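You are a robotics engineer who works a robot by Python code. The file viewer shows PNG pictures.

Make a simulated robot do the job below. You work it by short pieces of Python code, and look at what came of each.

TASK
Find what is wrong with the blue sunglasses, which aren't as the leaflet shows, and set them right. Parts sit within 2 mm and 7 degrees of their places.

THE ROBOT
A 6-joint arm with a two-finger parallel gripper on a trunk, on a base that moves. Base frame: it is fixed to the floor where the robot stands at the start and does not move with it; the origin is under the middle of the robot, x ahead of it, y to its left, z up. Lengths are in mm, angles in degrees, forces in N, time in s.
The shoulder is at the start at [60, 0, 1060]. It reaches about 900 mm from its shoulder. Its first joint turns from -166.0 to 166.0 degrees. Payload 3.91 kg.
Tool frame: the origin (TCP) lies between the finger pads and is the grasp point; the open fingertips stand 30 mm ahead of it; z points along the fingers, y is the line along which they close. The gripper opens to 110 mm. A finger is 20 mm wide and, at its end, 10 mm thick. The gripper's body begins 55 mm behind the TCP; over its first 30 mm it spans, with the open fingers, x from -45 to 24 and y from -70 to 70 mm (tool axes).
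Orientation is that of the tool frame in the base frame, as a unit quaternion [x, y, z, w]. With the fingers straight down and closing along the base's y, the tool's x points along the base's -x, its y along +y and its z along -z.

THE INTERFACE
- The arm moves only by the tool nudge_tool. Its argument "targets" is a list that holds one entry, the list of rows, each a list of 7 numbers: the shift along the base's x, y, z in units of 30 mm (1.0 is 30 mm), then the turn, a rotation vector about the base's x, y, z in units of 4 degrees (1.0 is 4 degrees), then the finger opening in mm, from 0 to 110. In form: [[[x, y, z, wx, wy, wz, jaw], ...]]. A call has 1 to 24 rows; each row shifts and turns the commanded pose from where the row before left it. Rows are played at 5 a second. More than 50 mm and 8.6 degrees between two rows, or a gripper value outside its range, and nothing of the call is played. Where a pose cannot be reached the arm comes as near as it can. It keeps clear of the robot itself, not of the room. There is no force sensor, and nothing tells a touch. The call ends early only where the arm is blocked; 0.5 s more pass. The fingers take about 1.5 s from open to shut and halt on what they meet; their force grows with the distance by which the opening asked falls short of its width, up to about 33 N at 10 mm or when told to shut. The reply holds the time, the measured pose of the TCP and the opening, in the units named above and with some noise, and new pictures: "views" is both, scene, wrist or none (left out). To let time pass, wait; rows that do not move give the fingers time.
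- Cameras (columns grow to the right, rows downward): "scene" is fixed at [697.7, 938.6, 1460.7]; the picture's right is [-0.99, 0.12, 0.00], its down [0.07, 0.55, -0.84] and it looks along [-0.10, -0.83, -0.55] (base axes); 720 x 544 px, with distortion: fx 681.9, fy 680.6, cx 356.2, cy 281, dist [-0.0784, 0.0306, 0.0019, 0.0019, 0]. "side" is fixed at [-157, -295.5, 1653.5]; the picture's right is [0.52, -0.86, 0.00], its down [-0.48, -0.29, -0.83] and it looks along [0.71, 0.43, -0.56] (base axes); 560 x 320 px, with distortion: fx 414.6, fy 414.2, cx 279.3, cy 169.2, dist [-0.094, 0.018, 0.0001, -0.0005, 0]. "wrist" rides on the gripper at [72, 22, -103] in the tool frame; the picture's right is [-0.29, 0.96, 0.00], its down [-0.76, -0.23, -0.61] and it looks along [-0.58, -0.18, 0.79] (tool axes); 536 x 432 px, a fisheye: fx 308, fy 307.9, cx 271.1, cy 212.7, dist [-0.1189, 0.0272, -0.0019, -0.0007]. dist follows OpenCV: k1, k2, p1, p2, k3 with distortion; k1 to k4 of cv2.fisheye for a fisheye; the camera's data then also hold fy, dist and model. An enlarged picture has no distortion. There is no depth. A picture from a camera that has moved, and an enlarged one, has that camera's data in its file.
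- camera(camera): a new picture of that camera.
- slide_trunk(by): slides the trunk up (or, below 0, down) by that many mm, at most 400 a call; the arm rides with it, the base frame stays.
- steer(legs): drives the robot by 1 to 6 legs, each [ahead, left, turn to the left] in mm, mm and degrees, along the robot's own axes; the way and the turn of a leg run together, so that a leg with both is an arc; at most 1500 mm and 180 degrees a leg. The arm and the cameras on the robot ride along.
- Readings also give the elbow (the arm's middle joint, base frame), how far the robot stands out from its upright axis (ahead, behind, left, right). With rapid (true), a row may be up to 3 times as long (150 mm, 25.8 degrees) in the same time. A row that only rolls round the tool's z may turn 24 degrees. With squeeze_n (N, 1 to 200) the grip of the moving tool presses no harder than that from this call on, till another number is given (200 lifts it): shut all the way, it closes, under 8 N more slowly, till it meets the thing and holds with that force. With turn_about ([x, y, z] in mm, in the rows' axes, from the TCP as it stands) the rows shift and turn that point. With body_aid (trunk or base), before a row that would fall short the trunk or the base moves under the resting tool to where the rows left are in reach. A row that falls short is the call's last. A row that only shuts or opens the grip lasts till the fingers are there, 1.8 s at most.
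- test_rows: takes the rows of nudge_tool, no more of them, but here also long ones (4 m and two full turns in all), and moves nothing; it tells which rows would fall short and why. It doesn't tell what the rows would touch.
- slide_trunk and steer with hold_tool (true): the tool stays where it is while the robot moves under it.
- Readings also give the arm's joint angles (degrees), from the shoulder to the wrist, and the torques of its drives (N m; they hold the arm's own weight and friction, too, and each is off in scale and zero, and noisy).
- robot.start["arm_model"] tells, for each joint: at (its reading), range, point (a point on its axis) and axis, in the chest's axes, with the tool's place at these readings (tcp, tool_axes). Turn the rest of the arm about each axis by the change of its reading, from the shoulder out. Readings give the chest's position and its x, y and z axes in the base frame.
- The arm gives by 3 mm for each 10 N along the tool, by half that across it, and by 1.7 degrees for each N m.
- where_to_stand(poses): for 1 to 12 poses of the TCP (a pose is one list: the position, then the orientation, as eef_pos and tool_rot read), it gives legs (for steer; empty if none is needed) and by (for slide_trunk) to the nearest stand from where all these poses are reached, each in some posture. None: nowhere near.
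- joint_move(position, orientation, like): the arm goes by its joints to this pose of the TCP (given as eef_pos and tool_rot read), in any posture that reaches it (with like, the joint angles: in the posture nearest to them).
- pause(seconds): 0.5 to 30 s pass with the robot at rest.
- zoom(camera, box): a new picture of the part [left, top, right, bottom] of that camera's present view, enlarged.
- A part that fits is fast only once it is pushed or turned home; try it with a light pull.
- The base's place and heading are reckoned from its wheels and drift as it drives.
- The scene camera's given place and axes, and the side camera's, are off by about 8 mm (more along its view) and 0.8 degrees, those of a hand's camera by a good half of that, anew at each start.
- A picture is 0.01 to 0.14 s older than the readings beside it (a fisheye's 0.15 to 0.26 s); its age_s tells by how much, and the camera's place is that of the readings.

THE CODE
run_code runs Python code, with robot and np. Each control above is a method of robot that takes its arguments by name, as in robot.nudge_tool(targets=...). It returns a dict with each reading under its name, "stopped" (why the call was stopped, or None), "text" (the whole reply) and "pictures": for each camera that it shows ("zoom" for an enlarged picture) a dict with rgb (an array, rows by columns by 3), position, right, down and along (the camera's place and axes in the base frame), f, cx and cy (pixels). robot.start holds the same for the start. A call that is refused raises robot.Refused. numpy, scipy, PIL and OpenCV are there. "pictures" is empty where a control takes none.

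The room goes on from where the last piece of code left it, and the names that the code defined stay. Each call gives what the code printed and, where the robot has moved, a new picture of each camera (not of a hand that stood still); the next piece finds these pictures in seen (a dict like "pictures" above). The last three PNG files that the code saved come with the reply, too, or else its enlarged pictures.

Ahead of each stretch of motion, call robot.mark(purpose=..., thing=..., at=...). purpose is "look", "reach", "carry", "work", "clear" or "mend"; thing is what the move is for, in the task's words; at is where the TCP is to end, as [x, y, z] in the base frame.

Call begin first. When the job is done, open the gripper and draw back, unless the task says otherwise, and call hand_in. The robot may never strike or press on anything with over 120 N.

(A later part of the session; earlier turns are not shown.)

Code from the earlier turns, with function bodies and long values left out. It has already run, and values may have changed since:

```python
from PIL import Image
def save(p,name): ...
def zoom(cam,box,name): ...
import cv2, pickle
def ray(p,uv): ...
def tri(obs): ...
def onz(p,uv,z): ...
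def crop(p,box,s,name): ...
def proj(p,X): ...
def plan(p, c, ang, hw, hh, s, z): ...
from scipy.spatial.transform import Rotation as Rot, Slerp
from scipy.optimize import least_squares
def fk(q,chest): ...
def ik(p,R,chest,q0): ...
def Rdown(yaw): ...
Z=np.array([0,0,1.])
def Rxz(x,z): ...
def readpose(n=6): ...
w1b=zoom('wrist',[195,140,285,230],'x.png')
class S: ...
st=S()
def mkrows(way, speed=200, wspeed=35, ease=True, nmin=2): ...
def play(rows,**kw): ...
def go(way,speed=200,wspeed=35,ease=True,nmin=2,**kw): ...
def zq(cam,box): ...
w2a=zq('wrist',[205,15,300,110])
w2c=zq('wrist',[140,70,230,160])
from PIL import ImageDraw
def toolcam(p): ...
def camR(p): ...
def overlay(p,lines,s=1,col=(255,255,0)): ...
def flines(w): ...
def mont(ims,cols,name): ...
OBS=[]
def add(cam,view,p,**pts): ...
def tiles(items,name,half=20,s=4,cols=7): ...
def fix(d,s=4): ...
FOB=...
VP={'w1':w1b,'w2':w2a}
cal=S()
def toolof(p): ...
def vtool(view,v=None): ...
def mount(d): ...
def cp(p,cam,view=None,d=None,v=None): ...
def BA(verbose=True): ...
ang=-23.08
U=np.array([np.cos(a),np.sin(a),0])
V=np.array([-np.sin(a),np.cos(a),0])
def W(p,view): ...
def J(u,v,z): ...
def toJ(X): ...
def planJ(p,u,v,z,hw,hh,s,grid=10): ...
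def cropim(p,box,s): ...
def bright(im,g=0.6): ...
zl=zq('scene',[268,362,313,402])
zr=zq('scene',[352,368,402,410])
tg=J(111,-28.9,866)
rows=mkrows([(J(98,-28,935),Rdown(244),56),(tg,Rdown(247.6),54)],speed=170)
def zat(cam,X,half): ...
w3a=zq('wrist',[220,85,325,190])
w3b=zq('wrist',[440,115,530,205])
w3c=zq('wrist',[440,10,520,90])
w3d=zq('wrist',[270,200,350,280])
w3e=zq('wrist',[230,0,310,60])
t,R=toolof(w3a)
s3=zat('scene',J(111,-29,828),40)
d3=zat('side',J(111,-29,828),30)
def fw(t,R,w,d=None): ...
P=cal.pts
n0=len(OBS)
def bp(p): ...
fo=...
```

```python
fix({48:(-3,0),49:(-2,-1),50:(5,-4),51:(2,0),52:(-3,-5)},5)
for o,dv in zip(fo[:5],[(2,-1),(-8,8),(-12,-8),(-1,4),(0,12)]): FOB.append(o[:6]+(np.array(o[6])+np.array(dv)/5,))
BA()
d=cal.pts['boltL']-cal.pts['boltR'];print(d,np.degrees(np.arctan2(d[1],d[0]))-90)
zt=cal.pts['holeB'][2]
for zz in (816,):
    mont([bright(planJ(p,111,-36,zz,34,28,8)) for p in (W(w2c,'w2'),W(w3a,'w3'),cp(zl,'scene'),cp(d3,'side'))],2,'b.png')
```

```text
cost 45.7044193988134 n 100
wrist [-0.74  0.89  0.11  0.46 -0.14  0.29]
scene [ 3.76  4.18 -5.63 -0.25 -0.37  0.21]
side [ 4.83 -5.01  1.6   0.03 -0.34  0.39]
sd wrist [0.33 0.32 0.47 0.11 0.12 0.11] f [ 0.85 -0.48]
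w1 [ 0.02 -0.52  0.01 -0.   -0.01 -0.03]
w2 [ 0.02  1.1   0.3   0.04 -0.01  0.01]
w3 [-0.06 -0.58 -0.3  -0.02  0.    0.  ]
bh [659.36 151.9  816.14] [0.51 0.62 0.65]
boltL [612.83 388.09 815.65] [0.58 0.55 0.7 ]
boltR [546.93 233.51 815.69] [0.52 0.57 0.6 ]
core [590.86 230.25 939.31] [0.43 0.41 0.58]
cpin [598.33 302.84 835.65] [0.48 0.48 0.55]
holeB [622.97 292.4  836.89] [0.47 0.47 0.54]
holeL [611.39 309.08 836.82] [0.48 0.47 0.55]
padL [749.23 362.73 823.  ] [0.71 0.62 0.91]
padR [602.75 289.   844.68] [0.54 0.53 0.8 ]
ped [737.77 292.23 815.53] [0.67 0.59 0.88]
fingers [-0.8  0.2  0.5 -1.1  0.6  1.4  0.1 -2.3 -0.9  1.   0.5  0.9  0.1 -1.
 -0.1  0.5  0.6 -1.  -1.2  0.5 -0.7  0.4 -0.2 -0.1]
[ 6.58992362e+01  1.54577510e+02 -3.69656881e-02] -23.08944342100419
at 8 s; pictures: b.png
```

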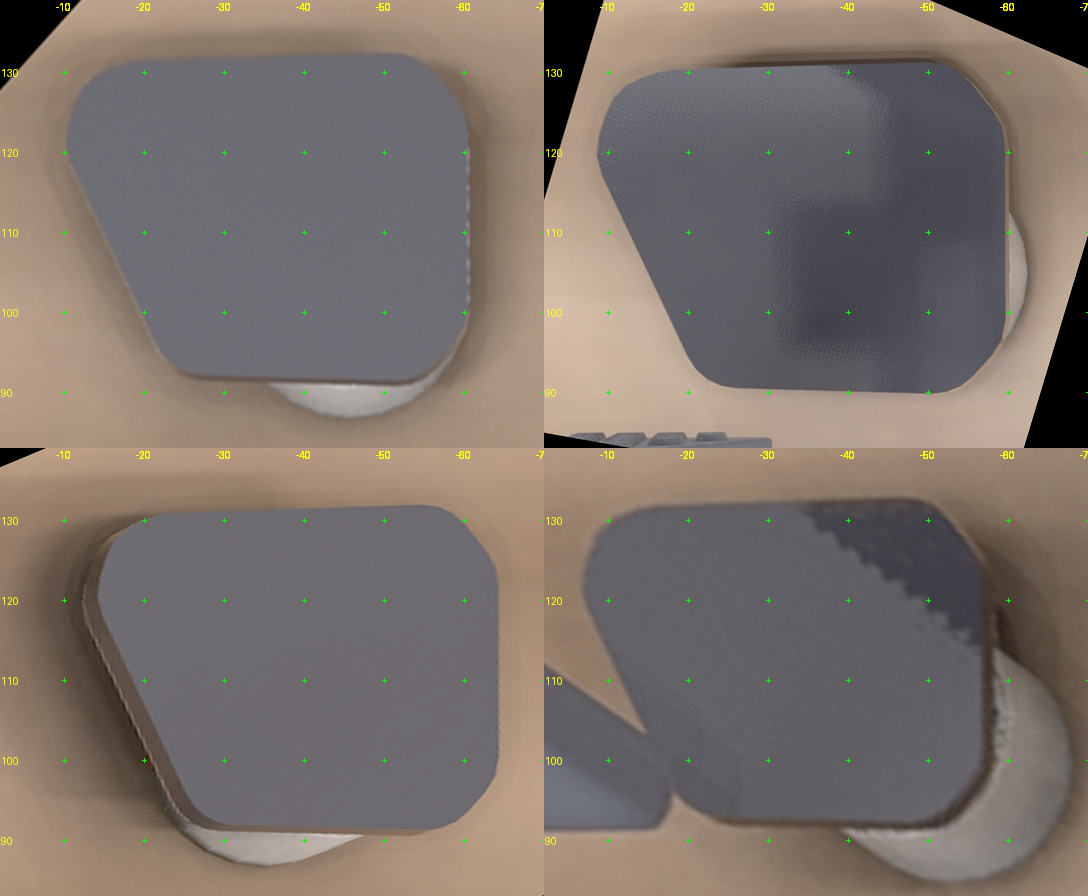

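```python
def planarr(p,u,v,z,hw,hh,s): return plan(p,J(u,v,z),ang,hw,hh,s,z)
def contour(mask,u,v,hw,hh,s,seed=None):
    m=cv2.morphologyEx(mask.astype(np.uint8),cv2.MORPH_OPEN,np.ones((5,5),np.uint8))
    n,lab=cv2.connectedComponents(m,connectivity=4);k=lab[lab.shape[0]//2,lab.shape[1]//2] if seed is None else lab[seed]
    c=max(cv2.findContours((lab==k).astype(np.uint8),cv2.RETR_EXTERNAL,cv2.CHAIN_APPROX_NONE)[0],key=len)[:,0].astype(float)
    return np.stack([u+hh-c[:,1]/s,v+hw-c[:,0]/s],1)
s=16;C={}
for n,p in dict(w2=W(w2c,'w2'),w3=W(w3a,'w3'),sc=cp(zl,'scene')).items():
    A=cv2.GaussianBlur(planarr(p,111,-36,819.4,30,25,s),(0,0),1).astype(float)
    C[n]=contour((A[...,2]>A[...,0]*0.93)&(A.sum(2)<330),111,-36,30,25,s);print(n,C[n].min(0).round(2),C[n].max(0).round(2))
lensC=C['sc'].copy();M_=cv2.moments(lensC.astype(np.float32));lc=np.array([M_['m10'],M_['m01']])/M_['m00'];print('centroid',lc)
def rot2(a): a=np.radians(a);return np.array([[np.cos(a),-np.sin(a)],[np.sin(a),np.cos(a)]])
LM=(lensC-lc)@rot2(-3).T   # lens model, about in the target's attitude
LM=LM[::8]
def lens3(u,v,z,a): q=LM@rot2(a).T+[u,v];return np.array([J(x,y,z) for x,y in np.r_[q,q[:1]]])
def planov(p,u,v,z,hw,hh,s,lines,g=0.6,grid=10):
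    im=bright(planJ(p,u,v,z,hw,hh,s,grid),g);d=ImageDraw.Draw(im)
    for L in lines:
        q=np.array([toJ(x) for x in L]);d.line([((v+hw-y)*s,(u+hh-x)*s) for x,y,_ in q],fill=(255,255,0))
    return im
zt=cal.pts['holeB'][2]
mont([planov(p,-12,-37,zt,29,25,10,[lens3(-11.8,-38.2,zt,0)]) for p in (W(w2a,'w2'),W(w3b,'w3'),cp(zr,'scene'),W(w1b,'w1'))],2,'a.png')
```

```text
w2 [ 90.   -60.62] [130.25 -11.  ]
w3 [ 90.   -60.38] [130.38 -10.75]
sc [ 90.   -60.38] [130.12 -10.81]
centroid [110.83819179 -37.59852528]
at 8 s; pictures: a.png
```

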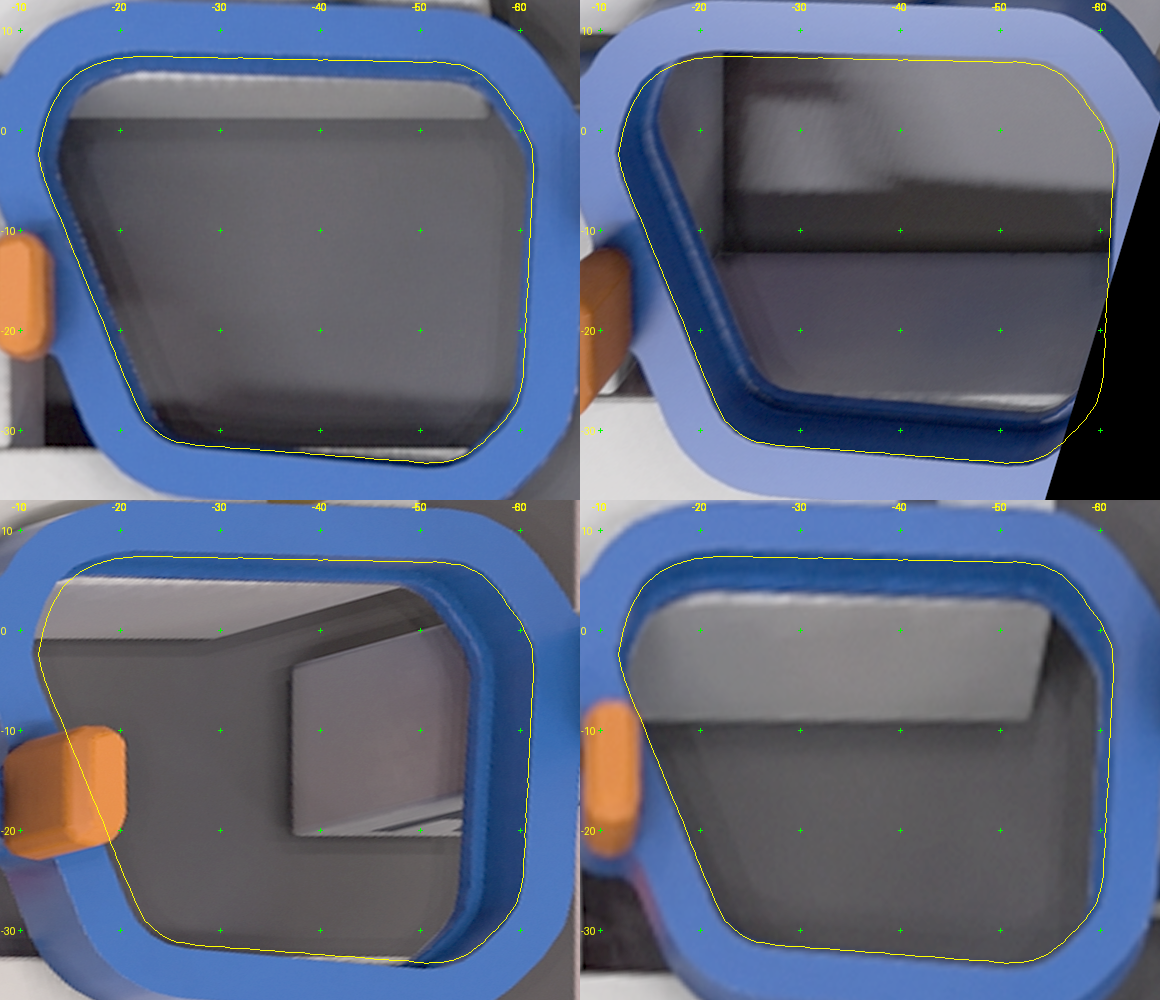

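```python
def rv(R): return np.degrees(Rot.from_matrix(R).as_rotvec())
def RV(v): return Rot.from_rotvec(np.radians(v)).as_matrix()
def now():
    p=robot.camera(camera='wrist')['pictures']['wrist'];t,R=toolof(p)
    t2=(t+st.mp)/2;R2=Rot.from_matrix(np.array([R,st.mR])).mean().as_matrix()
    print('cam-read',t.round(2),'J',toJ(t),'read J',toJ(st.mp),'cmd J',toJ(st.p),'rot err',rv(R@st.R.T).round(2))
    return t2,R2
t,R=vtool('w3');ep=t-st.p;eR=R@st.R.T
goal=J(110.1,-29.1,846.6);gR=Rdown(247.6)
r=go([(goal-ep*[1,1,0.8],eR.T@gR,48)],speed=50,nmin=4)
t,R=now();print('to goal',toJ(t)-toJ(goal),rv(R@gR.T).round(2))
s4=zat('scene',J(111,-29,822),32);w4=zq('wrist',[205,100,345,240]);VP['w4']=w4
t,R=toolof(w4)
mont([bright(overlay(cp(s4,'scene'),fw(t,R,48)+[lens3(110.84,-37.6,819.4,3)])),bright(overlay(W(w4,'w4'),fw(t,R,48)+[lens3(110.84,-37.6,819.4,3)]))],2,'a.png')
```

```text
t 9.3 cmd [711.99 223.43 844.8 ] meas [711.8 222.7 846.1] err [-0.19 -0.73  1.3 ] rot err [-0.13  0.12 -0.26] grip 47.8 stopped None
  q [-4.0, 61.9, 0.0, 60.6, 0.1, 57.3, -63.9] tau [-0.38, -21.25, -0.45, -5.72, -0.01, 0.1, -0.02]
cam-read [712.53 223.78 846.69] J [109.29 -28.02 846.69] read J [109.04 -29.3  846.1 ] cmd J [108.93 -28.55 844.8 ] rot err [-0.09  0.11 -0.27]
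to goal [-0.94  0.44 -0.2 ] [ 0.08 -0.1   0.13]
at 9 s; pictures: scene, wrist, side, a.png
```

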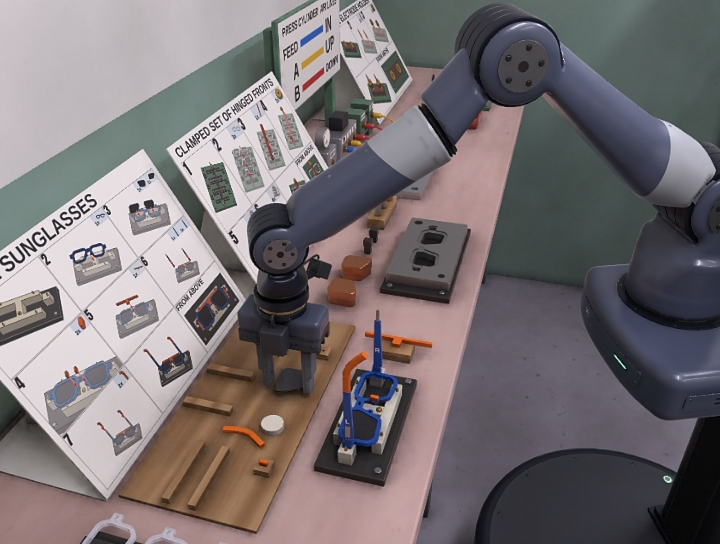

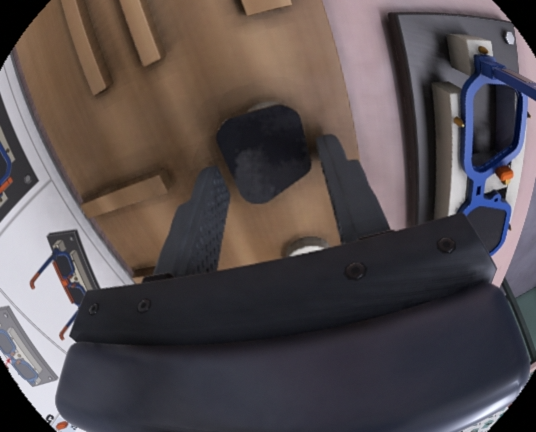

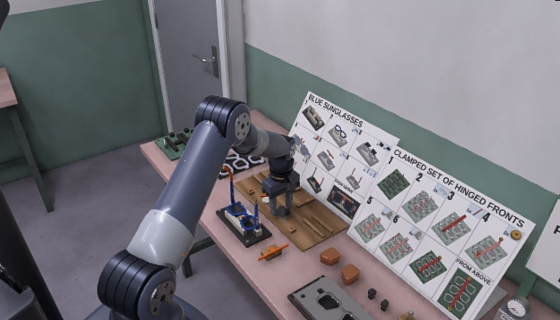

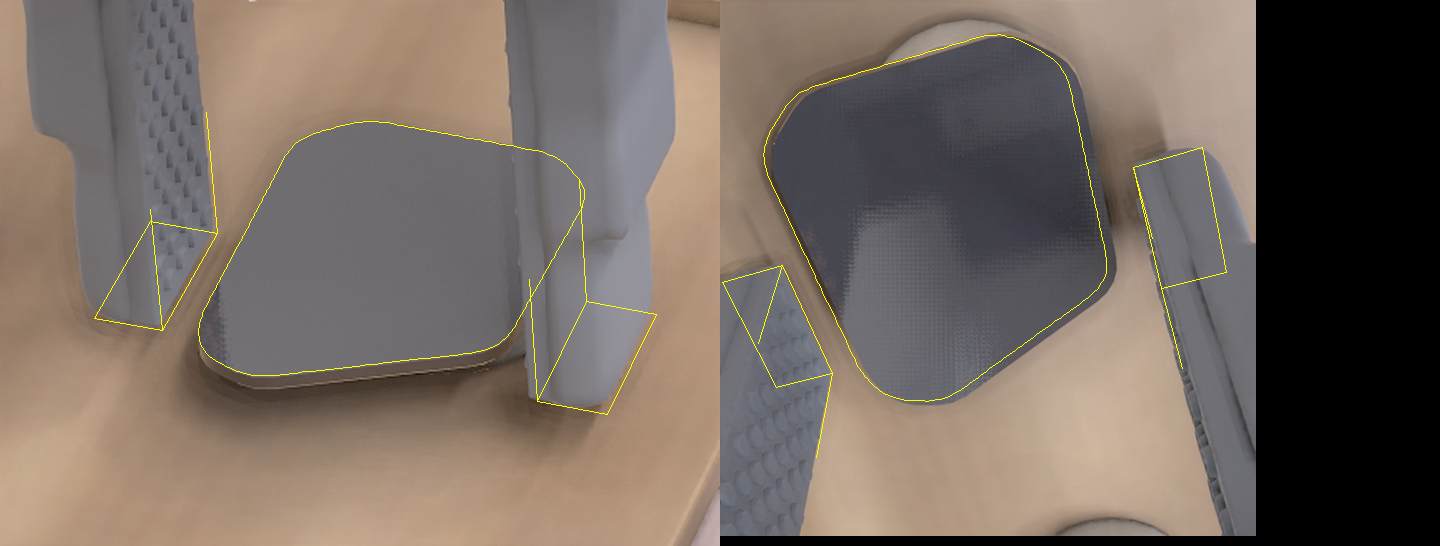

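```python
from scipy.ndimage import map_coordinates, gaussian_filter, gaussian_filter1d
LMs=gaussian_filter1d((lensC-lc)@rot2(-3).T,4,axis=0,mode='wrap')[::12]
LM3=np.c_[LMs,np.zeros(len(LMs))]
def edges(p,X,Xn,rng,chan,sign):
    # X model points, Xn points a bit outward; strongest edge of chan along the normal
    uv=proj(p,X);un=proj(p,Xn);tg=np.roll(uv,-1,0)-np.roll(uv,1,0);n=np.c_[tg[:,1],-tg[:,0]];n/=np.linalg.norm(n,axis=1)[:,None]+1e-9
    n*=np.sign(((un-uv)*n).sum(1))[:,None]
    ts=np.arange(-rng,rng+.01,.25);Q=uv[:,None]+ts[None,:,None]*n[:,None]
    I=gaussian_filter(chan(p['rgb'].astype(float)),1.0)
    v=map_coordinates(I,[Q[...,1],Q[...,0]],order=1,mode='nearest');g=np.gradient(v,axis=1)*4;g=np.abs(g) if sign==0 else g*sign
    g=gaussian_filter1d(g,2,axis=1);k=g.argmax(1);H_,W_=I.shape
    e=uv+ts[k][:,None]*n;ok=(k>0)&(k<len(ts)-1)&(e[:,0]>2)&(e[:,0]<W_-3)&(e[:,1]>2)&(e[:,1]<H_-3)
    return e,n,g.max(1),ok
rb=lambda A:100*(A[...,0]-A[...,2])/(A[...,0]+A[...,2]+10)
def fitrigid(ps,M,Mn,t0,R0,free=(0,1,2,3,4,5),chan=rb,sign=1,rngs=(14,6,3),thr=1.0,masks=None,show=None,prior=None):
    x=np.zeros(6);free=list(free)
    def pose(x): return t0+x[:3],RV(x[3:])@R0
    for rng in rngs:
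        t,R=pose(x);E=[]
        for i,p in enumerate(ps):
            e,n,g,ok=edges(p,M@R.T+t,Mn@R.T+t,rng,chan,sign);ok&=g>thr
            if masks is not None: ok&=masks[i]
            E.append((e,n,ok))
        def f(y):
            xx=x.copy();xx[free]=y;t,R=pose(xx)
            r=[(((proj(p,M@R.T+t)-e)*n).sum(1))[ok] for p,(e,n,ok) in zip(ps,E)]
            if prior is not None: r.append(xx/prior)
            return np.concatenate(r)
        s=least_squares(f,x[free],loss='cauchy',f_scale=0.7);x[free]=s.x
    print('fit n',len(s.fun),'med',np.median(np.abs(s.fun)).round(2),'dx',x.round(2))
    t,R=pose(x)
    if show: mont([bright(overlay(p,[M@R.T+t])) for p in ps],2,show)
    return t,R
tg_=np.roll(LMs,-1,0)-np.roll(LMs,1,0);nn=np.c_[tg_[:,1],-tg_[:,0]];nn/=np.linalg.norm(nn,axis=1)[:,None];nn*=np.sign((nn*LMs).sum(1))[:,None]
LN3=np.c_[LMs+nn,np.zeros(len(LMs))]
RJ=np.stack([U,V,Z],1)
Rl=RV([0,0,3])@RJ;tl=J(110.84,-37.6,819.4)
for n,p in [('w2',W(w2c,'w2')),('w3',W(w3a,'w3')),('w4',W(w4,'w4'))]:
    t,R=fitrigid([p],LM3,LN3,tl,Rl,free=(0,1,2,5));print(n,toJ(t),rv(R@RJ.T).round(2))
tt,Rt=toolof(w4);print('lens in tool',Rt.T@(t-tt))
t,R=fitrigid([W(w2c,'w2'),W(w3a,'w3'),cp(zl,'scene')],LM3,LN3,tl,Rl);print(toJ(t),rv(R@RJ.T).round(2))
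```

```text
fit n 195 med 0.24 dx [-1.35  0.12  2.92  0.    0.   -0.11]
w2 [109.55 -38.02 822.32] [0.   0.   2.89]
fit n 195 med 0.28 dx [-0.15 -0.42  1.12  0.    0.   -0.15]
w3 [110.87 -38.04 820.52] [0.   0.   2.85]
fit n 195 med 0.27 dx [-1.    0.46  1.32  0.    0.   -0.11]
w4 [109.74 -37.57 820.72] [0.   0.   2.89]
lens in tool [ 9.61653954 -0.28692625 25.94918987]
fit n 538 med 0.5 dx [-0.06 -0.08  0.16 -0.08 -1.07 -0.11]
[110.82 -37.69 819.56] [-0.11 -1.07  2.89]
at 9 s; pictures: none, as the robot has not moved
```

```python
r=play([[0,0,0,0,0,0,0]],squeeze_n=12)
w5=zq('wrist',[205,100,345,240]);s5=zat('scene',J(111,-29,822),32)
tt,Rt=toolof(w5)
t,R=fitrigid([W(w5,None)],LM3,LN3,J(109.74,-37.57,820.7),Rl,free=(0,1,2,5));print('lens in tool',Rt.T@(t-tt),rv(R@RJ.T))
mont([bright(overlay(cp(s5,'scene'),[lens3(110.84,-37.6,819.4,3)])),bright(overlay(W(w5,None),[LM3@R.T+t]))],2,'a.png')
```

```text
t 10.7 cmd [711.99 223.43 844.8 ] meas [711.8 222.5 846. ] err [-0.19 -0.93  1.2 ] rot err [ 0.25  0.38 -0.32] grip 38.9 stopped None
  q [-3.8, 62.0, 0.0, 60.4, 0.6, 57.6, -64.3] tau [-0.39, -21.79, -0.45, -5.51, 0.05, 0.02, -0.05]
fit n 159 med 0.26 dx [ 0.26 -1.45  1.41  0.    0.    0.1 ]
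lens in tool [ 9.30413283 -0.7360156  24.9463531 ] [0.         0.         3.09560914]
at 11 s; pictures: scene, wrist, side, a.png
```

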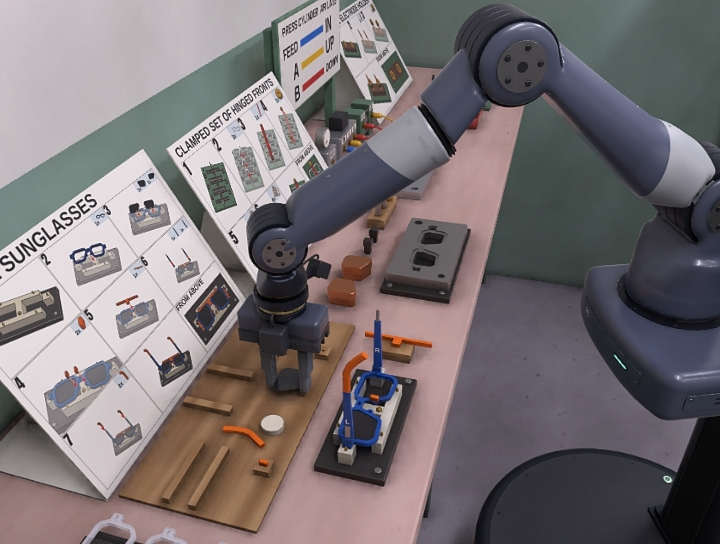

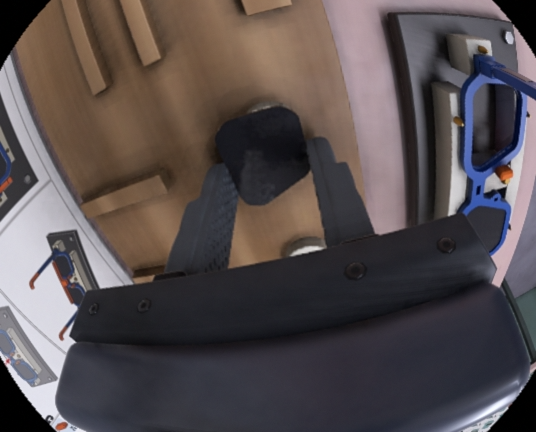

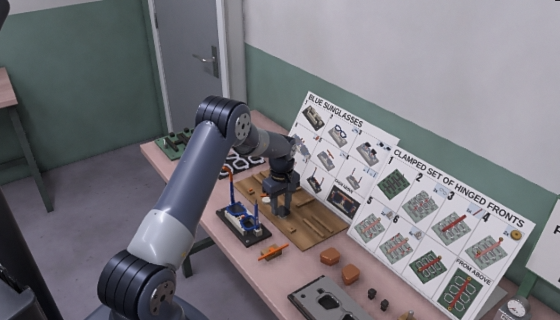

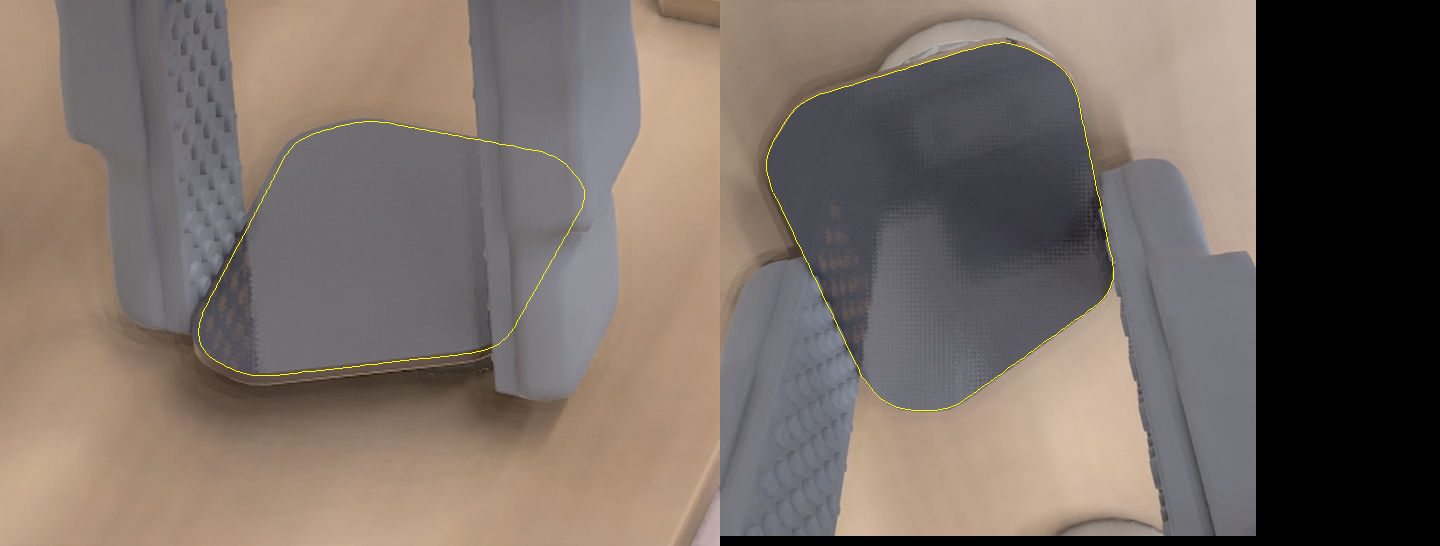

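```python
lt=np.array([9.3,-0.74,25.9]);lR=Rt.T@R
# fit depth consistent along the view ray
cpos=mount(cal.d['wrist'])[0];l0=Rt.T@(t-tt);lt=cpos+(l0-cpos)*(1+0.9/130);print(lt,rv(Rt@lR@RJ.T))
def tool_for(pt,pR,ht,hR): Rg=pR@hR.T;return pt-Rg@ht,Rg
gt,gR=tool_for(J(-11.75,-38.2,zt+4.2),RJ,lt,lR);print(toJ(gt),rv(gR@Rdown(247).T))
gR=Rdown(247+rv(gR@Rdown(247).T)[2])
robot.mark(purpose='carry',thing='right lens of the blue sunglasses',at=list(map(float,gt)))
eR=RV([0,0.1,-0.25])
r=go([(st.p+[0,0,30]-4*U,st.R,0),((st.p+gt)/2*[1,1,0]+[0,0,895],Rdown(246.3),0),(gt+[0,0,22]+8*U,eR.T@gR,0),(gt+[0,0,11],eR.T@gR,0)],speed=90)
t,R=now()
w6=zq('wrist',[190,60,370,240]);VP['w6']=w6;s6=zat('scene',J(-10,-25,842),45)
save(w6,'a.png');save(s6,'b.png')
```

```text
[ 8.87521407 -0.89955403 25.83136465] [-5.30819324e-17  3.49077313e-18  3.09560914e+00]
[-12.16 -29.54 867.01] [ 0.60981728  0.07790894 -2.34857706]
t 13.2 cmd [600.21 269.99 878.01] meas [600.2 268.1 878.7] err [-0.01 -1.89  0.69] rot err [-0.12  0.29 -0.06] grip 38.9 stopped None
  q [-10.6, 46.3, 0.0, 86.0, -0.1, 47.8, -54.4] tau [-0.66, -17.1, -0.48, -5.05, 0.05, 0.08, -0.03]
cam-read [601.36 269.36 880.33] J [-10.86 -29.67 880.33] read J [-11.43 -31.28 878.7 ] cmd J [-12.16 -29.54 878.01] rot err [-0.25  0.24  0.16]
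at 13 s; pictures: scene, wrist, side, a.png, b.png
```

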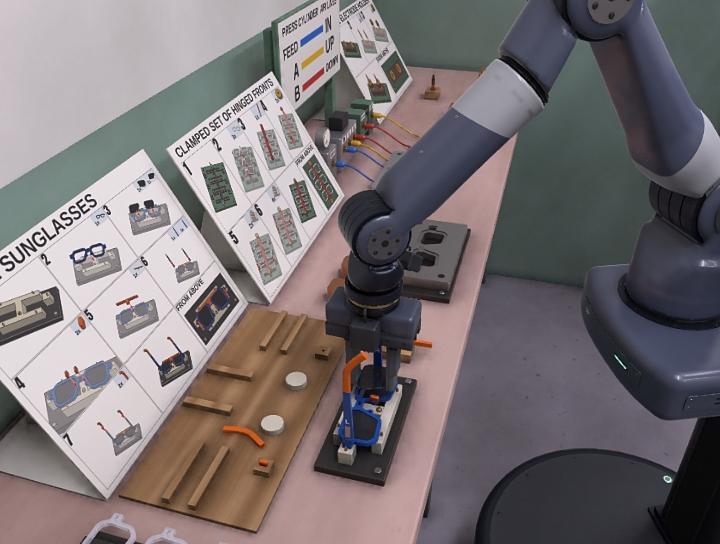

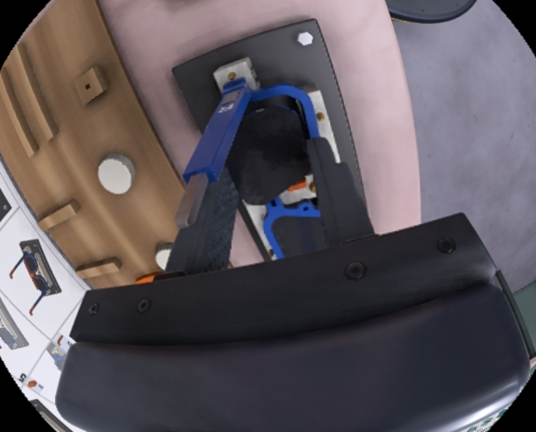

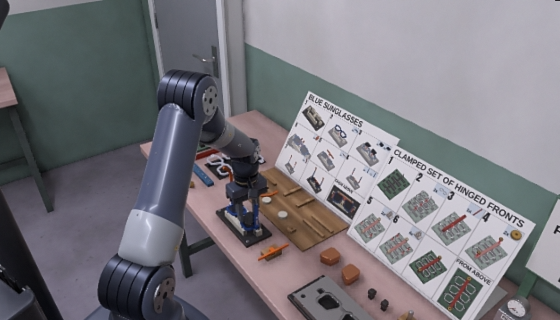

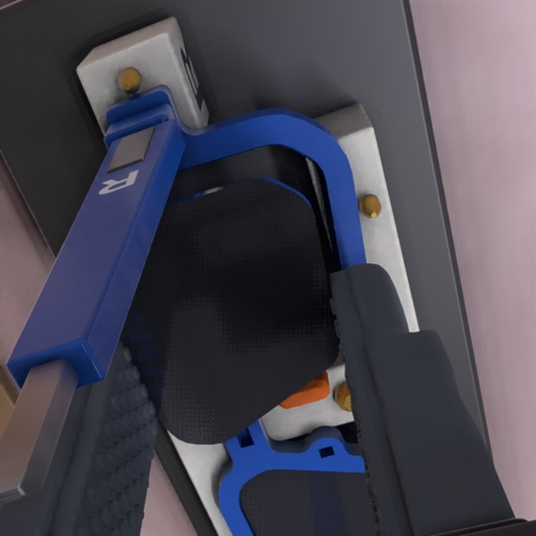

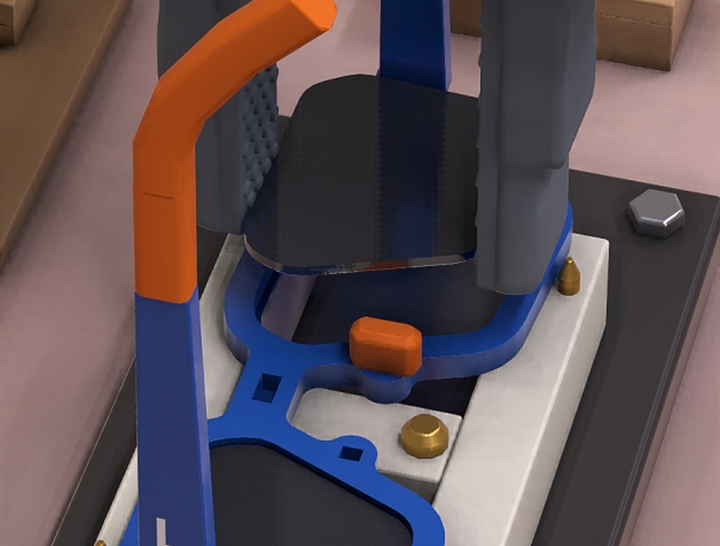

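```python
def wz(X,half,view=None):
    p=robot.camera(camera='wrist')['pictures']['wrist'];uv=proj(cp(p,'wrist',view),X)[0]
    return zq('wrist',[max(0,uv[0]-half),max(0,uv[1]-half),min(536,uv[0]+half),min(432,uv[1]+half)])
def blob(p,uv,rad,dark=True):
    A=p['rgb'].astype(float).sum(2) ;A=gaussian_filter(A,0.8);yy,xx=np.mgrid[:A.shape[0],:A.shape[1]];m=np.hypot(xx-uv[0],yy-uv[1])<rad
    if not dark: A=-A
    lo=np.percentile(A[m],3);hi=np.percentile(A[m],70);B=((A<(0.45*lo+0.55*hi))&m).astype(np.uint8)
    n,lab,stt,cen=cv2.connectedComponentsWithStats(B,connectivity=4)
    k=1+np.argmin([np.linalg.norm(cen[i]-uv)+(1e3 if stt[i,4]<25 else 0) for i in range(1,n)])
    c=cv2.convexHull(np.argwhere(lab==k)[:,::-1].astype(np.int32));M_=cv2.moments(c);return np.array([M_['m10'],M_['m01']])/M_['m00']
def obsw(view,names,half=40):
    n0=len(OBS)
    for n in names:
        p=wz(cal.pts[n],half);uv=proj(cp(p,'wrist'),cal.pts[n])[0];sc=p['f']/np.linalg.norm(cal.pts[n]-p['position'])
        if n in('holeL','holeB','bh'): uv=blob(p,uv,sc*(4.3 if n!='holeB' else 5.2))
        elif n[:4]=='bolt': uv=blob(p,uv,sc*11,False)
        OBS.append(['wrist',view,p,n,uv])
    return [(bp(o[2]),o[4],f'{n0+i} {o[1]} {o[3]}') for i,o in enumerate(OBS[n0:])]
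def obsf(view,cam,p,cs,w):
    t,R=vtool(view);out=[]
    for sx,sy in cs: out.append((cam,view,p,sx,sy,w,proj(cp(p,cam),t+R@np.array([sx*(10+cal.f[1]),sy*(w/2+cal.f[0]),30]))[0]))
    return out
del VP['w4']
T=obsw('w6',['holeL','holeB','bh','boltR'])
fo=obsf('w6','scene',s6,[(-1,-1),(-1,1)],38.9)
tiles(T+[(bp(o[2]),o[6],f'{o[0]} {o[3]} {o[4]}') for o in fo],'a.png',half=45,s=3,cols=3)
```

```text
at 13 s; pictures: a.png
```

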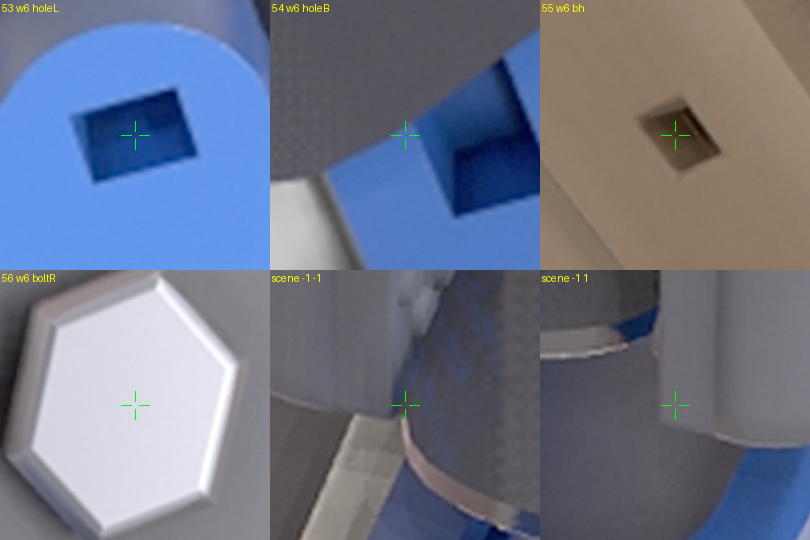

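```python
fix({55:(5,1)},3);OBS.pop(54)
for o,dv in zip(fo,[(-8,14),(-15,16)]): FOB.append(o[:6]+(np.array(o[6])+np.array(dv)/3,))
import inspect
def BA(verbose=True,only=None):
    names=sorted({o[3] for o in OBS});views=list(VP)
    for n in names:
        if n not in cal.pts: cal.pts[n]=tri([(cp(o[2],o[0],o[1] if o[0]=='wrist' else None),o[4]) for o in OBS if o[3]==n])[0]
    x0=np.concatenate([cal.d[k] for k in['wrist','scene','side']]+[cal.f]+[cal.v.get(v,np.zeros(6)) for v in views]+[cal.pts[n] for n in names])
    def un(x):
        cal.d=dict(wrist=x[:6],scene=x[6:12],side=x[12:18]);cal.f=x[18:20]
        cal.v={v:x[20+6*i:26+6*i] for i,v in enumerate(views)};o=20+6*len(views)
        for i,n in enumerate(names): cal.pts[n]=x[o+3*i:o+3*i+3]
    def f(x):
        un(x);r=[];cache={}
        for cam,view,p,n,uv in OBS:
            key=(cam,view,tuple(p['position']))
            if key not in cache: cache[key]=cp(p,cam,view if cam=='wrist' else None)
            q=dict(cache[key]);q.update(f=p['f'],cx=p['cx'],cy=p['cy'])
            sg=max(1,p['f']/(1900 if cam=='wrist' else 4100 if cam=='scene' else 2500))*(2 if n[:3] in('ped','pad') else 1)
            r+=list((proj(q,cal.pts[n])[0]-uv)/sg)
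        for cam,view,p,sx,sy,w,uv in FOB:
            X=np.array([sx*(10+cal.f[1]),sy*(w/2+cal.f[0]),30])
            if cam=='wrist': r+=list((proj(cp(p,cam,'tool'),X)[0]-uv)/3)
            else: t,R=vtool(view);r+=list((proj(cp(p,cam),t+R@X)[0]-uv)/1.5)
        r+=list(cal.d['wrist']/[3,3,3,.4,.4,.4])+list(cal.d['scene']/[10,10,10,.8,.8,.8])+list(cal.d['side']/[10,10,10,.8,.8,.8])+list((cal.f-[0.7,0])/0.5)
        for v in views: r+=list(cal.v[v]/[.7,.7,.7,.12,.12,.12])
        return np.array(r)
    s=least_squares(f,x0,x_scale='jac');r=f(s.x);cov=np.linalg.inv(s.jac.T@s.jac);sd=np.sqrt(np.diag(cov))
    print('cost',2*s.cost,'n',len(r)-len(x0))
    if verbose:
        [print(k,v.round(2)) for k,v in cal.d.items()];print('sd wrist',sd[:6].round(2),'f',cal.f.round(2));[print(k,v.round(2)) for k,v in cal.v.items()]
        o=20+6*len(views)
        for i,n in enumerate(names): print(n,cal.pts[n].round(2),toJ(cal.pts[n]),sd[o+3*i:o+3*i+3].round(2))
    for i,ob in enumerate(OBS):
        if np.hypot(*r[2*i:2*i+2])>2: print('big',i,ob[1],ob[3],r[2*i:2*i+2].round(1))
    print('fingers',r[2*len(OBS):2*len(OBS)+2*len(FOB)].round(1)[-8:])
BA();zt=cal.pts['holeB'][2]
d=cal.pts['boltL']-cal.pts['boltR'];print(np.degrees(np.arctan2(d[1],d[0]))-90)
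t,R=vtool('w6');print('tool',toJ(t),'cmd',toJ(st.p),rv(R@st.R.T))
tl6,Rl6=t+R@lt,R@lR;print('lens',toJ(tl6),rv(Rl6@RJ.T))
RIM=[lens3(-11.75,-38.2,zt,0)]
mont([bright(overlay(cp(s6,'scene'),[LM3@Rl6.T+tl6]+RIM)),bright(overlay(W(w6,'w6'),[LM3@Rl6.T+tl6]+RIM))],2,'a.png')
```

```text
cost 78.91295144645579 n 110
wrist [-0.84  0.61 -0.6   0.43  0.01  0.26]
scene [ 6.76  4.31 -4.67 -0.22 -0.11  0.14]
side [ 5.77 -4.07  4.04 -0.02 -0.22  0.37]
sd wrist [0.37 0.36 0.4  0.12 0.13 0.11] f [ 0.89 -0.47]
w1 [ 0.2  -0.79  0.22  0.   -0.03 -0.01]
w2 [-0.14  1.41  0.16  0.08  0.02  0.  ]
w3 [-0.68 -0.63 -0.27 -0.04  0.06  0.  ]
w6 [ 0.56  0.01 -0.11 -0.05 -0.14 -0.02]
bh [658.54 152.05 816.55] [  88.39 -114.83  816.55] [0.55 0.6  0.66]
boltL [612.05 388.01 815.9 ] [-46.88  84.03 815.9 ] [0.56 0.56 0.68]
boltR [545.94 233.55 816.37] [-47.15 -84.   816.37] [0.5  0.54 0.58]
core [590.43 230.19 939.8 ] [ -4.9  -69.64 939.8 ] [0.44 0.44 0.55]
cpin [597.56 302.77 835.99] [-2.6790e+01 -8.0000e-02  8.3599e+02] [0.47 0.48 0.53]
holeB [622.24 292.34 837.16] [  0.     0.   837.16] [0.46 0.47 0.53]
holeL [610.54 308.99 836.95] [-17.29  10.74 836.95] [0.47 0.47 0.53]
padL [748.58 362.73 822.8 ] [ 88.63 114.28 822.8 ] [0.74 0.67 0.92]
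padR [602.02 288.94 845.06] [-17.27 -11.05 845.06] [0.53 0.53 0.78]
ped [737.05 292.22 815.41] [105.67  44.9  815.41] [0.71 0.62 0.88]
fingers [-0.6  0.3 -0.1 -0.2 -3.2 -1.3 -1.5 -0.9]
-23.1731540575518
tool [ -9.69 -29.1  880.23] cmd [-11.51 -29.19 878.01] [-0.30292695  0.09514503  0.14422306]
lens [ -9.03 -38.13 854.44] [-0.91360866 -0.07168856  0.39465754]
at 13 s; pictures: a.png
```

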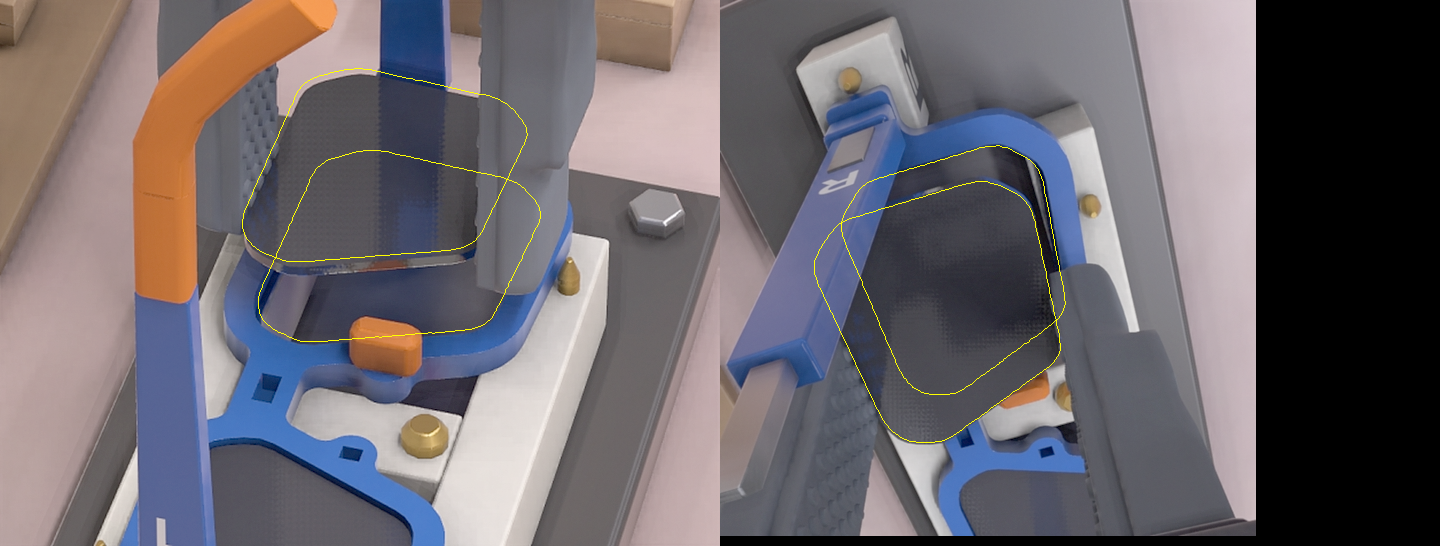

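```python
w6z=zq('wrist',[215,90,330,215]);s6z=zat('scene',J(-10,-36,848),30)
lum=lambda A:40*np.log(A.sum(2)+15)
ps=[W(w6z,'w6'),cp(s6z,'scene')]
mont([bright(overlay(p,[(LM3@Rl6.T+tl6)[i:i+1] for i in range(0,len(LM3),10)]),0.45) for p in ps],2,'a.png')
print(len(LM3),LM3[::10].round(0))
```

```text
195 [[ 19. -13.   0.]
 [ 19.  -6.   0.]
 [ 19.   2.   0.]
 [ 19.   9.   0.]
 [ 19.  17.   0.]
 [ 16.  24.   0.]
 [  8.  26.   0.]
 [  1.  23.   0.]
 [ -7.  20.   0.]
 [-15.  17.   0.]
 [-20.  11.   0.]
 [-20.   3.   0.]
 [-21.  -4.   0.]
 [-21. -11.   0.]
 [-19. -19.   0.]
 [-11. -22.   0.]
 [ -4. -23.   0.]
 [  4. -23.   0.]
 [ 11. -22.   0.]
 [ 18. -17.   0.]]
at 13 s; pictures: a.png
```

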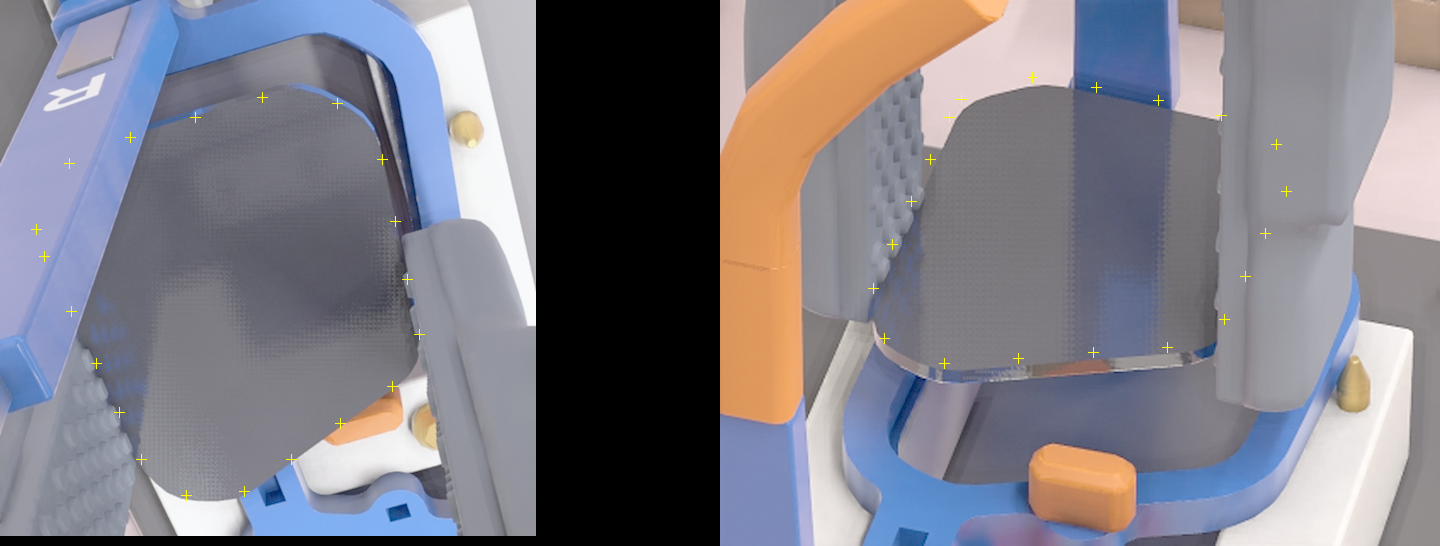

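```python
r=go([(st.p-2.2*U-0.2*V-3*Z,RV([0.2,0,-0.35])@st.R,0),(st.p-2.2*U-0.2*V-10.3*Z,RV([0.2,0,-0.35])@st.R,0)],speed=20,nmin=4)
t,R=now()
w7=zq('wrist',[215,80,335,200]);VP['w7']=w7;s7=zat('scene',J(-10,-33,840),32)
T=obsw('w7',['holeL','bh','boltR'])
tiles(T,'b.png',half=45,s=3,cols=3)
BA(False);zt=cal.pts['holeB'][2]
t,R=vtool('w7');print('tool',toJ(t),'cmd',toJ(st.p),rv(R@st.R.T))
tl6,Rl6=t+R@lt,R@lR;print('lens',toJ(tl6),rv(Rl6@RJ.T))
RIM=lens3(-11.75,-38.2,zt,0)
ps=[W(w7,'w7'),cp(s7,'scene')]
def dots(p,sets,s=1.0,g=0.45):
    im=bright(Image.fromarray(p['rgb']).resize((int(p['rgb'].shape[1]*s),int(p['rgb'].shape[0]*s)),Image.BICUBIC),g);d=ImageDraw.Draw(im)
    for X,col in sets:
        for x,y in (proj(p,X)+.5)*s-.5: d.ellipse([x-1,y-1,x+1,y+1],fill=col)
    return im
mont([dots(p,[((LM3@Rl6.T+tl6)[::4],(255,0,0)),(RIM[::6],(0,255,0))],1.3) for p in ps],2,'a.png')
```

```text
t 14.5 cmd [598.1  270.67 867.71] meas [597.5 269.1 867.7] err [-0.6  -1.57 -0.01] rot err [-0.01  0.22 -0.03] grip 38.9 stopped None
  q [-10.5, 47.3, 0.0, 86.8, 0.5, 45.9, -54.5] tau [-0.35, -17.12, -0.41, -4.47, -0.03, 0.02, -0.05]
cam-read [598.9  269.44 868.31] J [-12.5  -30.21 868.31] read J [-13.65 -31.08 867.7 ] cmd J [-13.71 -29.39 867.71] rot err [ 0.14  0.23 -0.14]
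cost 82.79935092345985 n 116
fingers [-0.6  0.3 -0.1 -0.2 -3.2 -1.3 -1.6 -0.9]
tool [-12.95 -29.72 868.08] cmd [-13.8  -29.25 867.71] [ 0.09746777  0.19005167 -0.05071814]
lens [-12.51 -38.52 842.21] [-0.31437831  0.02502836 -0.15097603]
at 15 s; pictures: scene, wrist, side, b.png, a.png
```

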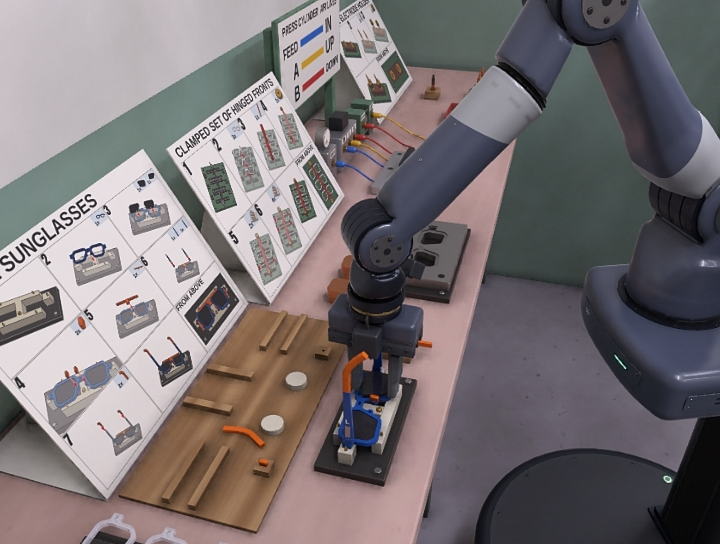

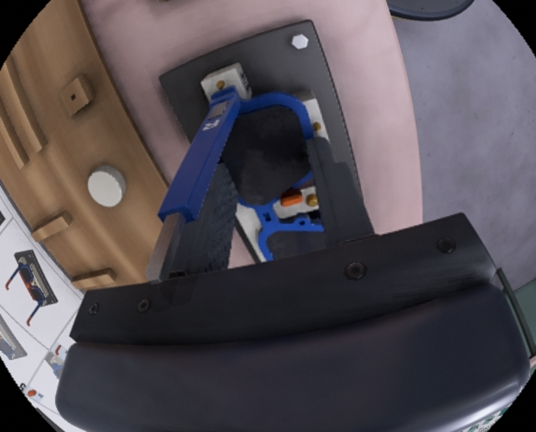

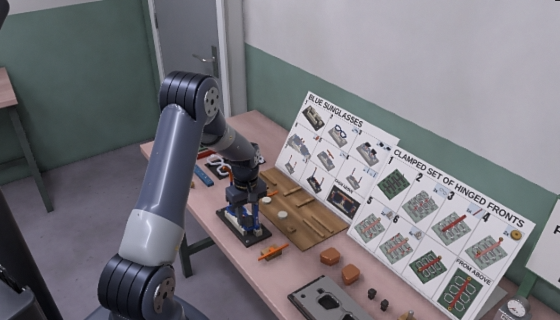

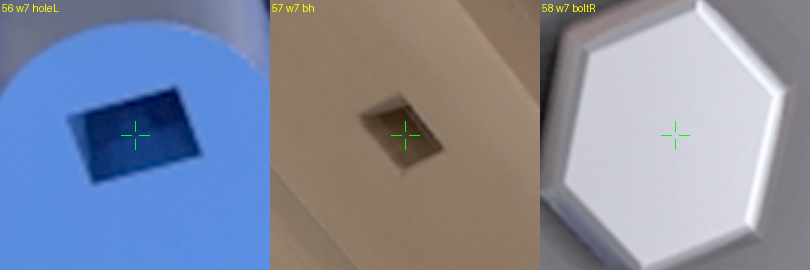

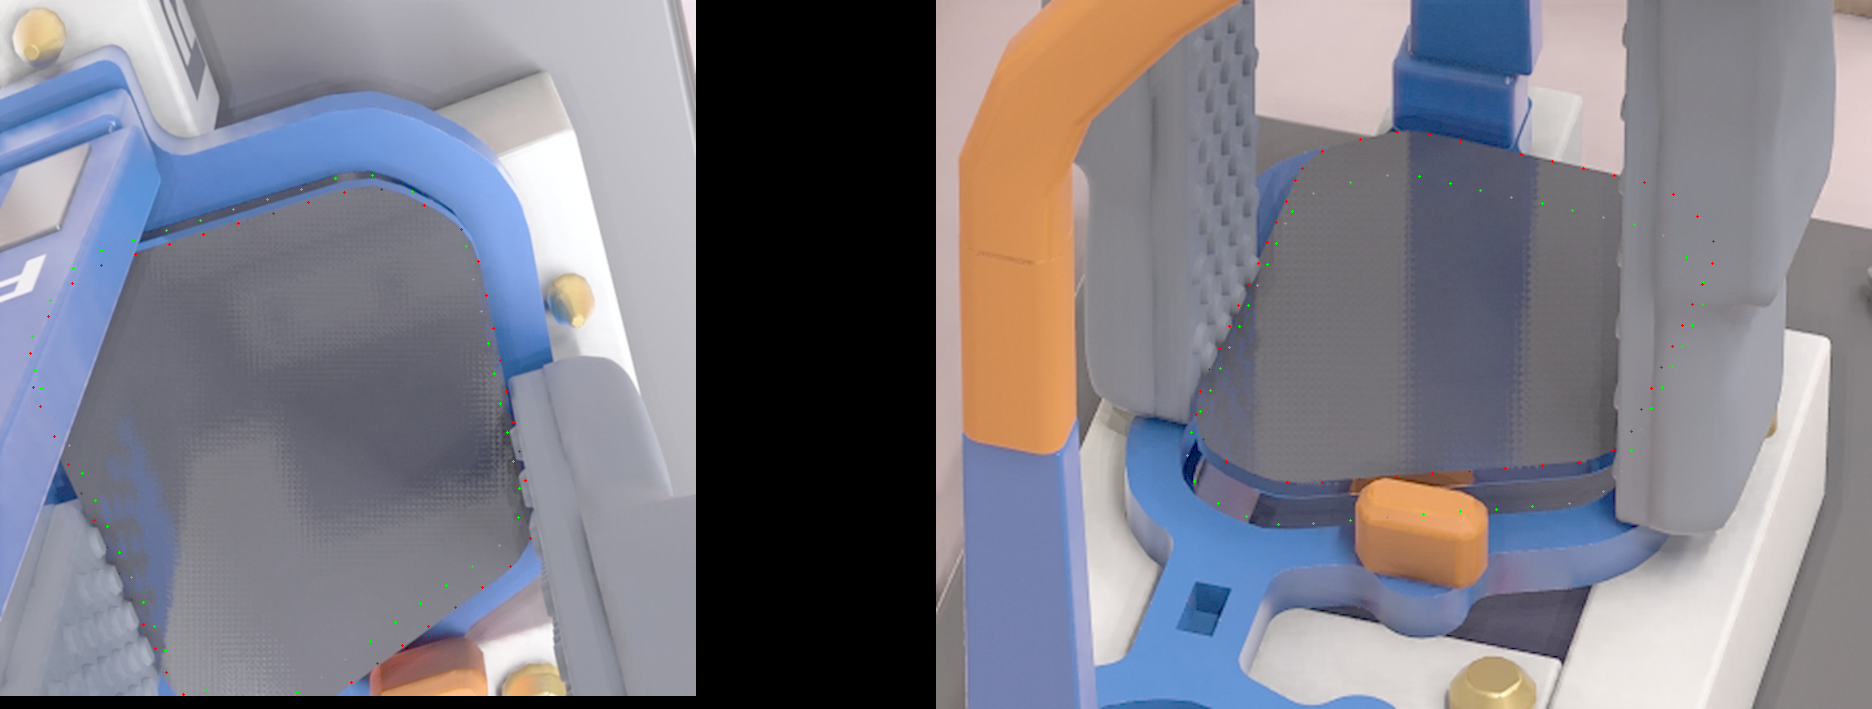

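```python
import time
r=play(mkrows([(st.p+0.7*U+0.3*V-0.6*Z,RV([0,0,0.12])@st.R,0)],nmin=1,ease=False)+[[0,0,0,0,0,0,0]])
pa=robot.camera(camera='wrist');print(pa['text'],pa['pictures']['wrist']['position']);time.sleep(0.5)
pa=robot.camera(camera='wrist');print(pa['text'],pa['pictures']['wrist']['position'])
def locate(view,names):
    # hand pose from known points, with the reading as a weak prior
    n0=len(OBS);T=obsw(view,names);ob=OBS[n0:];VP[view]=ob[0][2]
    def f(v): return np.concatenate([(proj(cp(o[2],'wrist',view,v=v),cal.pts[o[3]])[0]-o[4])/max(1,o[2]['f']/1900) for o in ob]+[v/[.7,.7,.7,.12,.12,.12]])
    s=least_squares(f,np.zeros(6));cal.v[view]=s.x;t,R=vtool(view)
    print(view,'res',s.fun[:-6].round(1),'v',s.x.round(2),'tool J',toJ(t),'cmd J',toJ(st.p),'rot err',rv(R@st.R.T).round(2));tiles(T,'b.png',half=45,s=2,cols=5);return t,R
t,R=locate('w8',['holeL','holeB','bh','boltR'])
w8=zq('wrist',[215,80,335,200]);s8=zat('scene',J(-10,-33,840),32)
tl6,Rl6=t+R@lt,R@lR;print('lens',toJ(tl6),rv(Rl6@RJ.T))
mont([dots(p,[((LM3@Rl6.T+tl6)[::4],(255,0,0)),(RIM[::6],(0,255,0))],1.2) for p in [W(w8,'w8'),cp(s8,'scene')]],2,'a.png')
```

```text
t 15.0 cmd [598.87 270.67 867.11] meas [600.3 269.6 867.6] err [ 1.43 -1.07  0.49] rot err [ 0.06  0.13 -0.15] grip 38.9 stopped None
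  q [-10.5, 47.6, 0.0, 86.4, 0.5, 46.0, -54.4] tau [-0.39, -17.11, -0.45, -4.65, -0.12, 0.05, 0.01]
taken [549.9 213.  970.7]
taken [549.9 213.  970.7]
w8 res [ 0.8 -0.9  0.2  0.3 -0.8 -0.4 -0.3  0.8] v [-1.78  1.05 -0.38 -0.1  -0.04  0.04] tool J [-12.67 -29.48 867.6 ] cmd J [-13.1  -28.95 867.11] rot err [-0.03  0.05 -0.18]
lens [-12.16 -38.31 841.74] [-0.44171115 -0.1137803  -0.16447268]
at 15 s; pictures: scene, wrist, side, b.png, a.png
```

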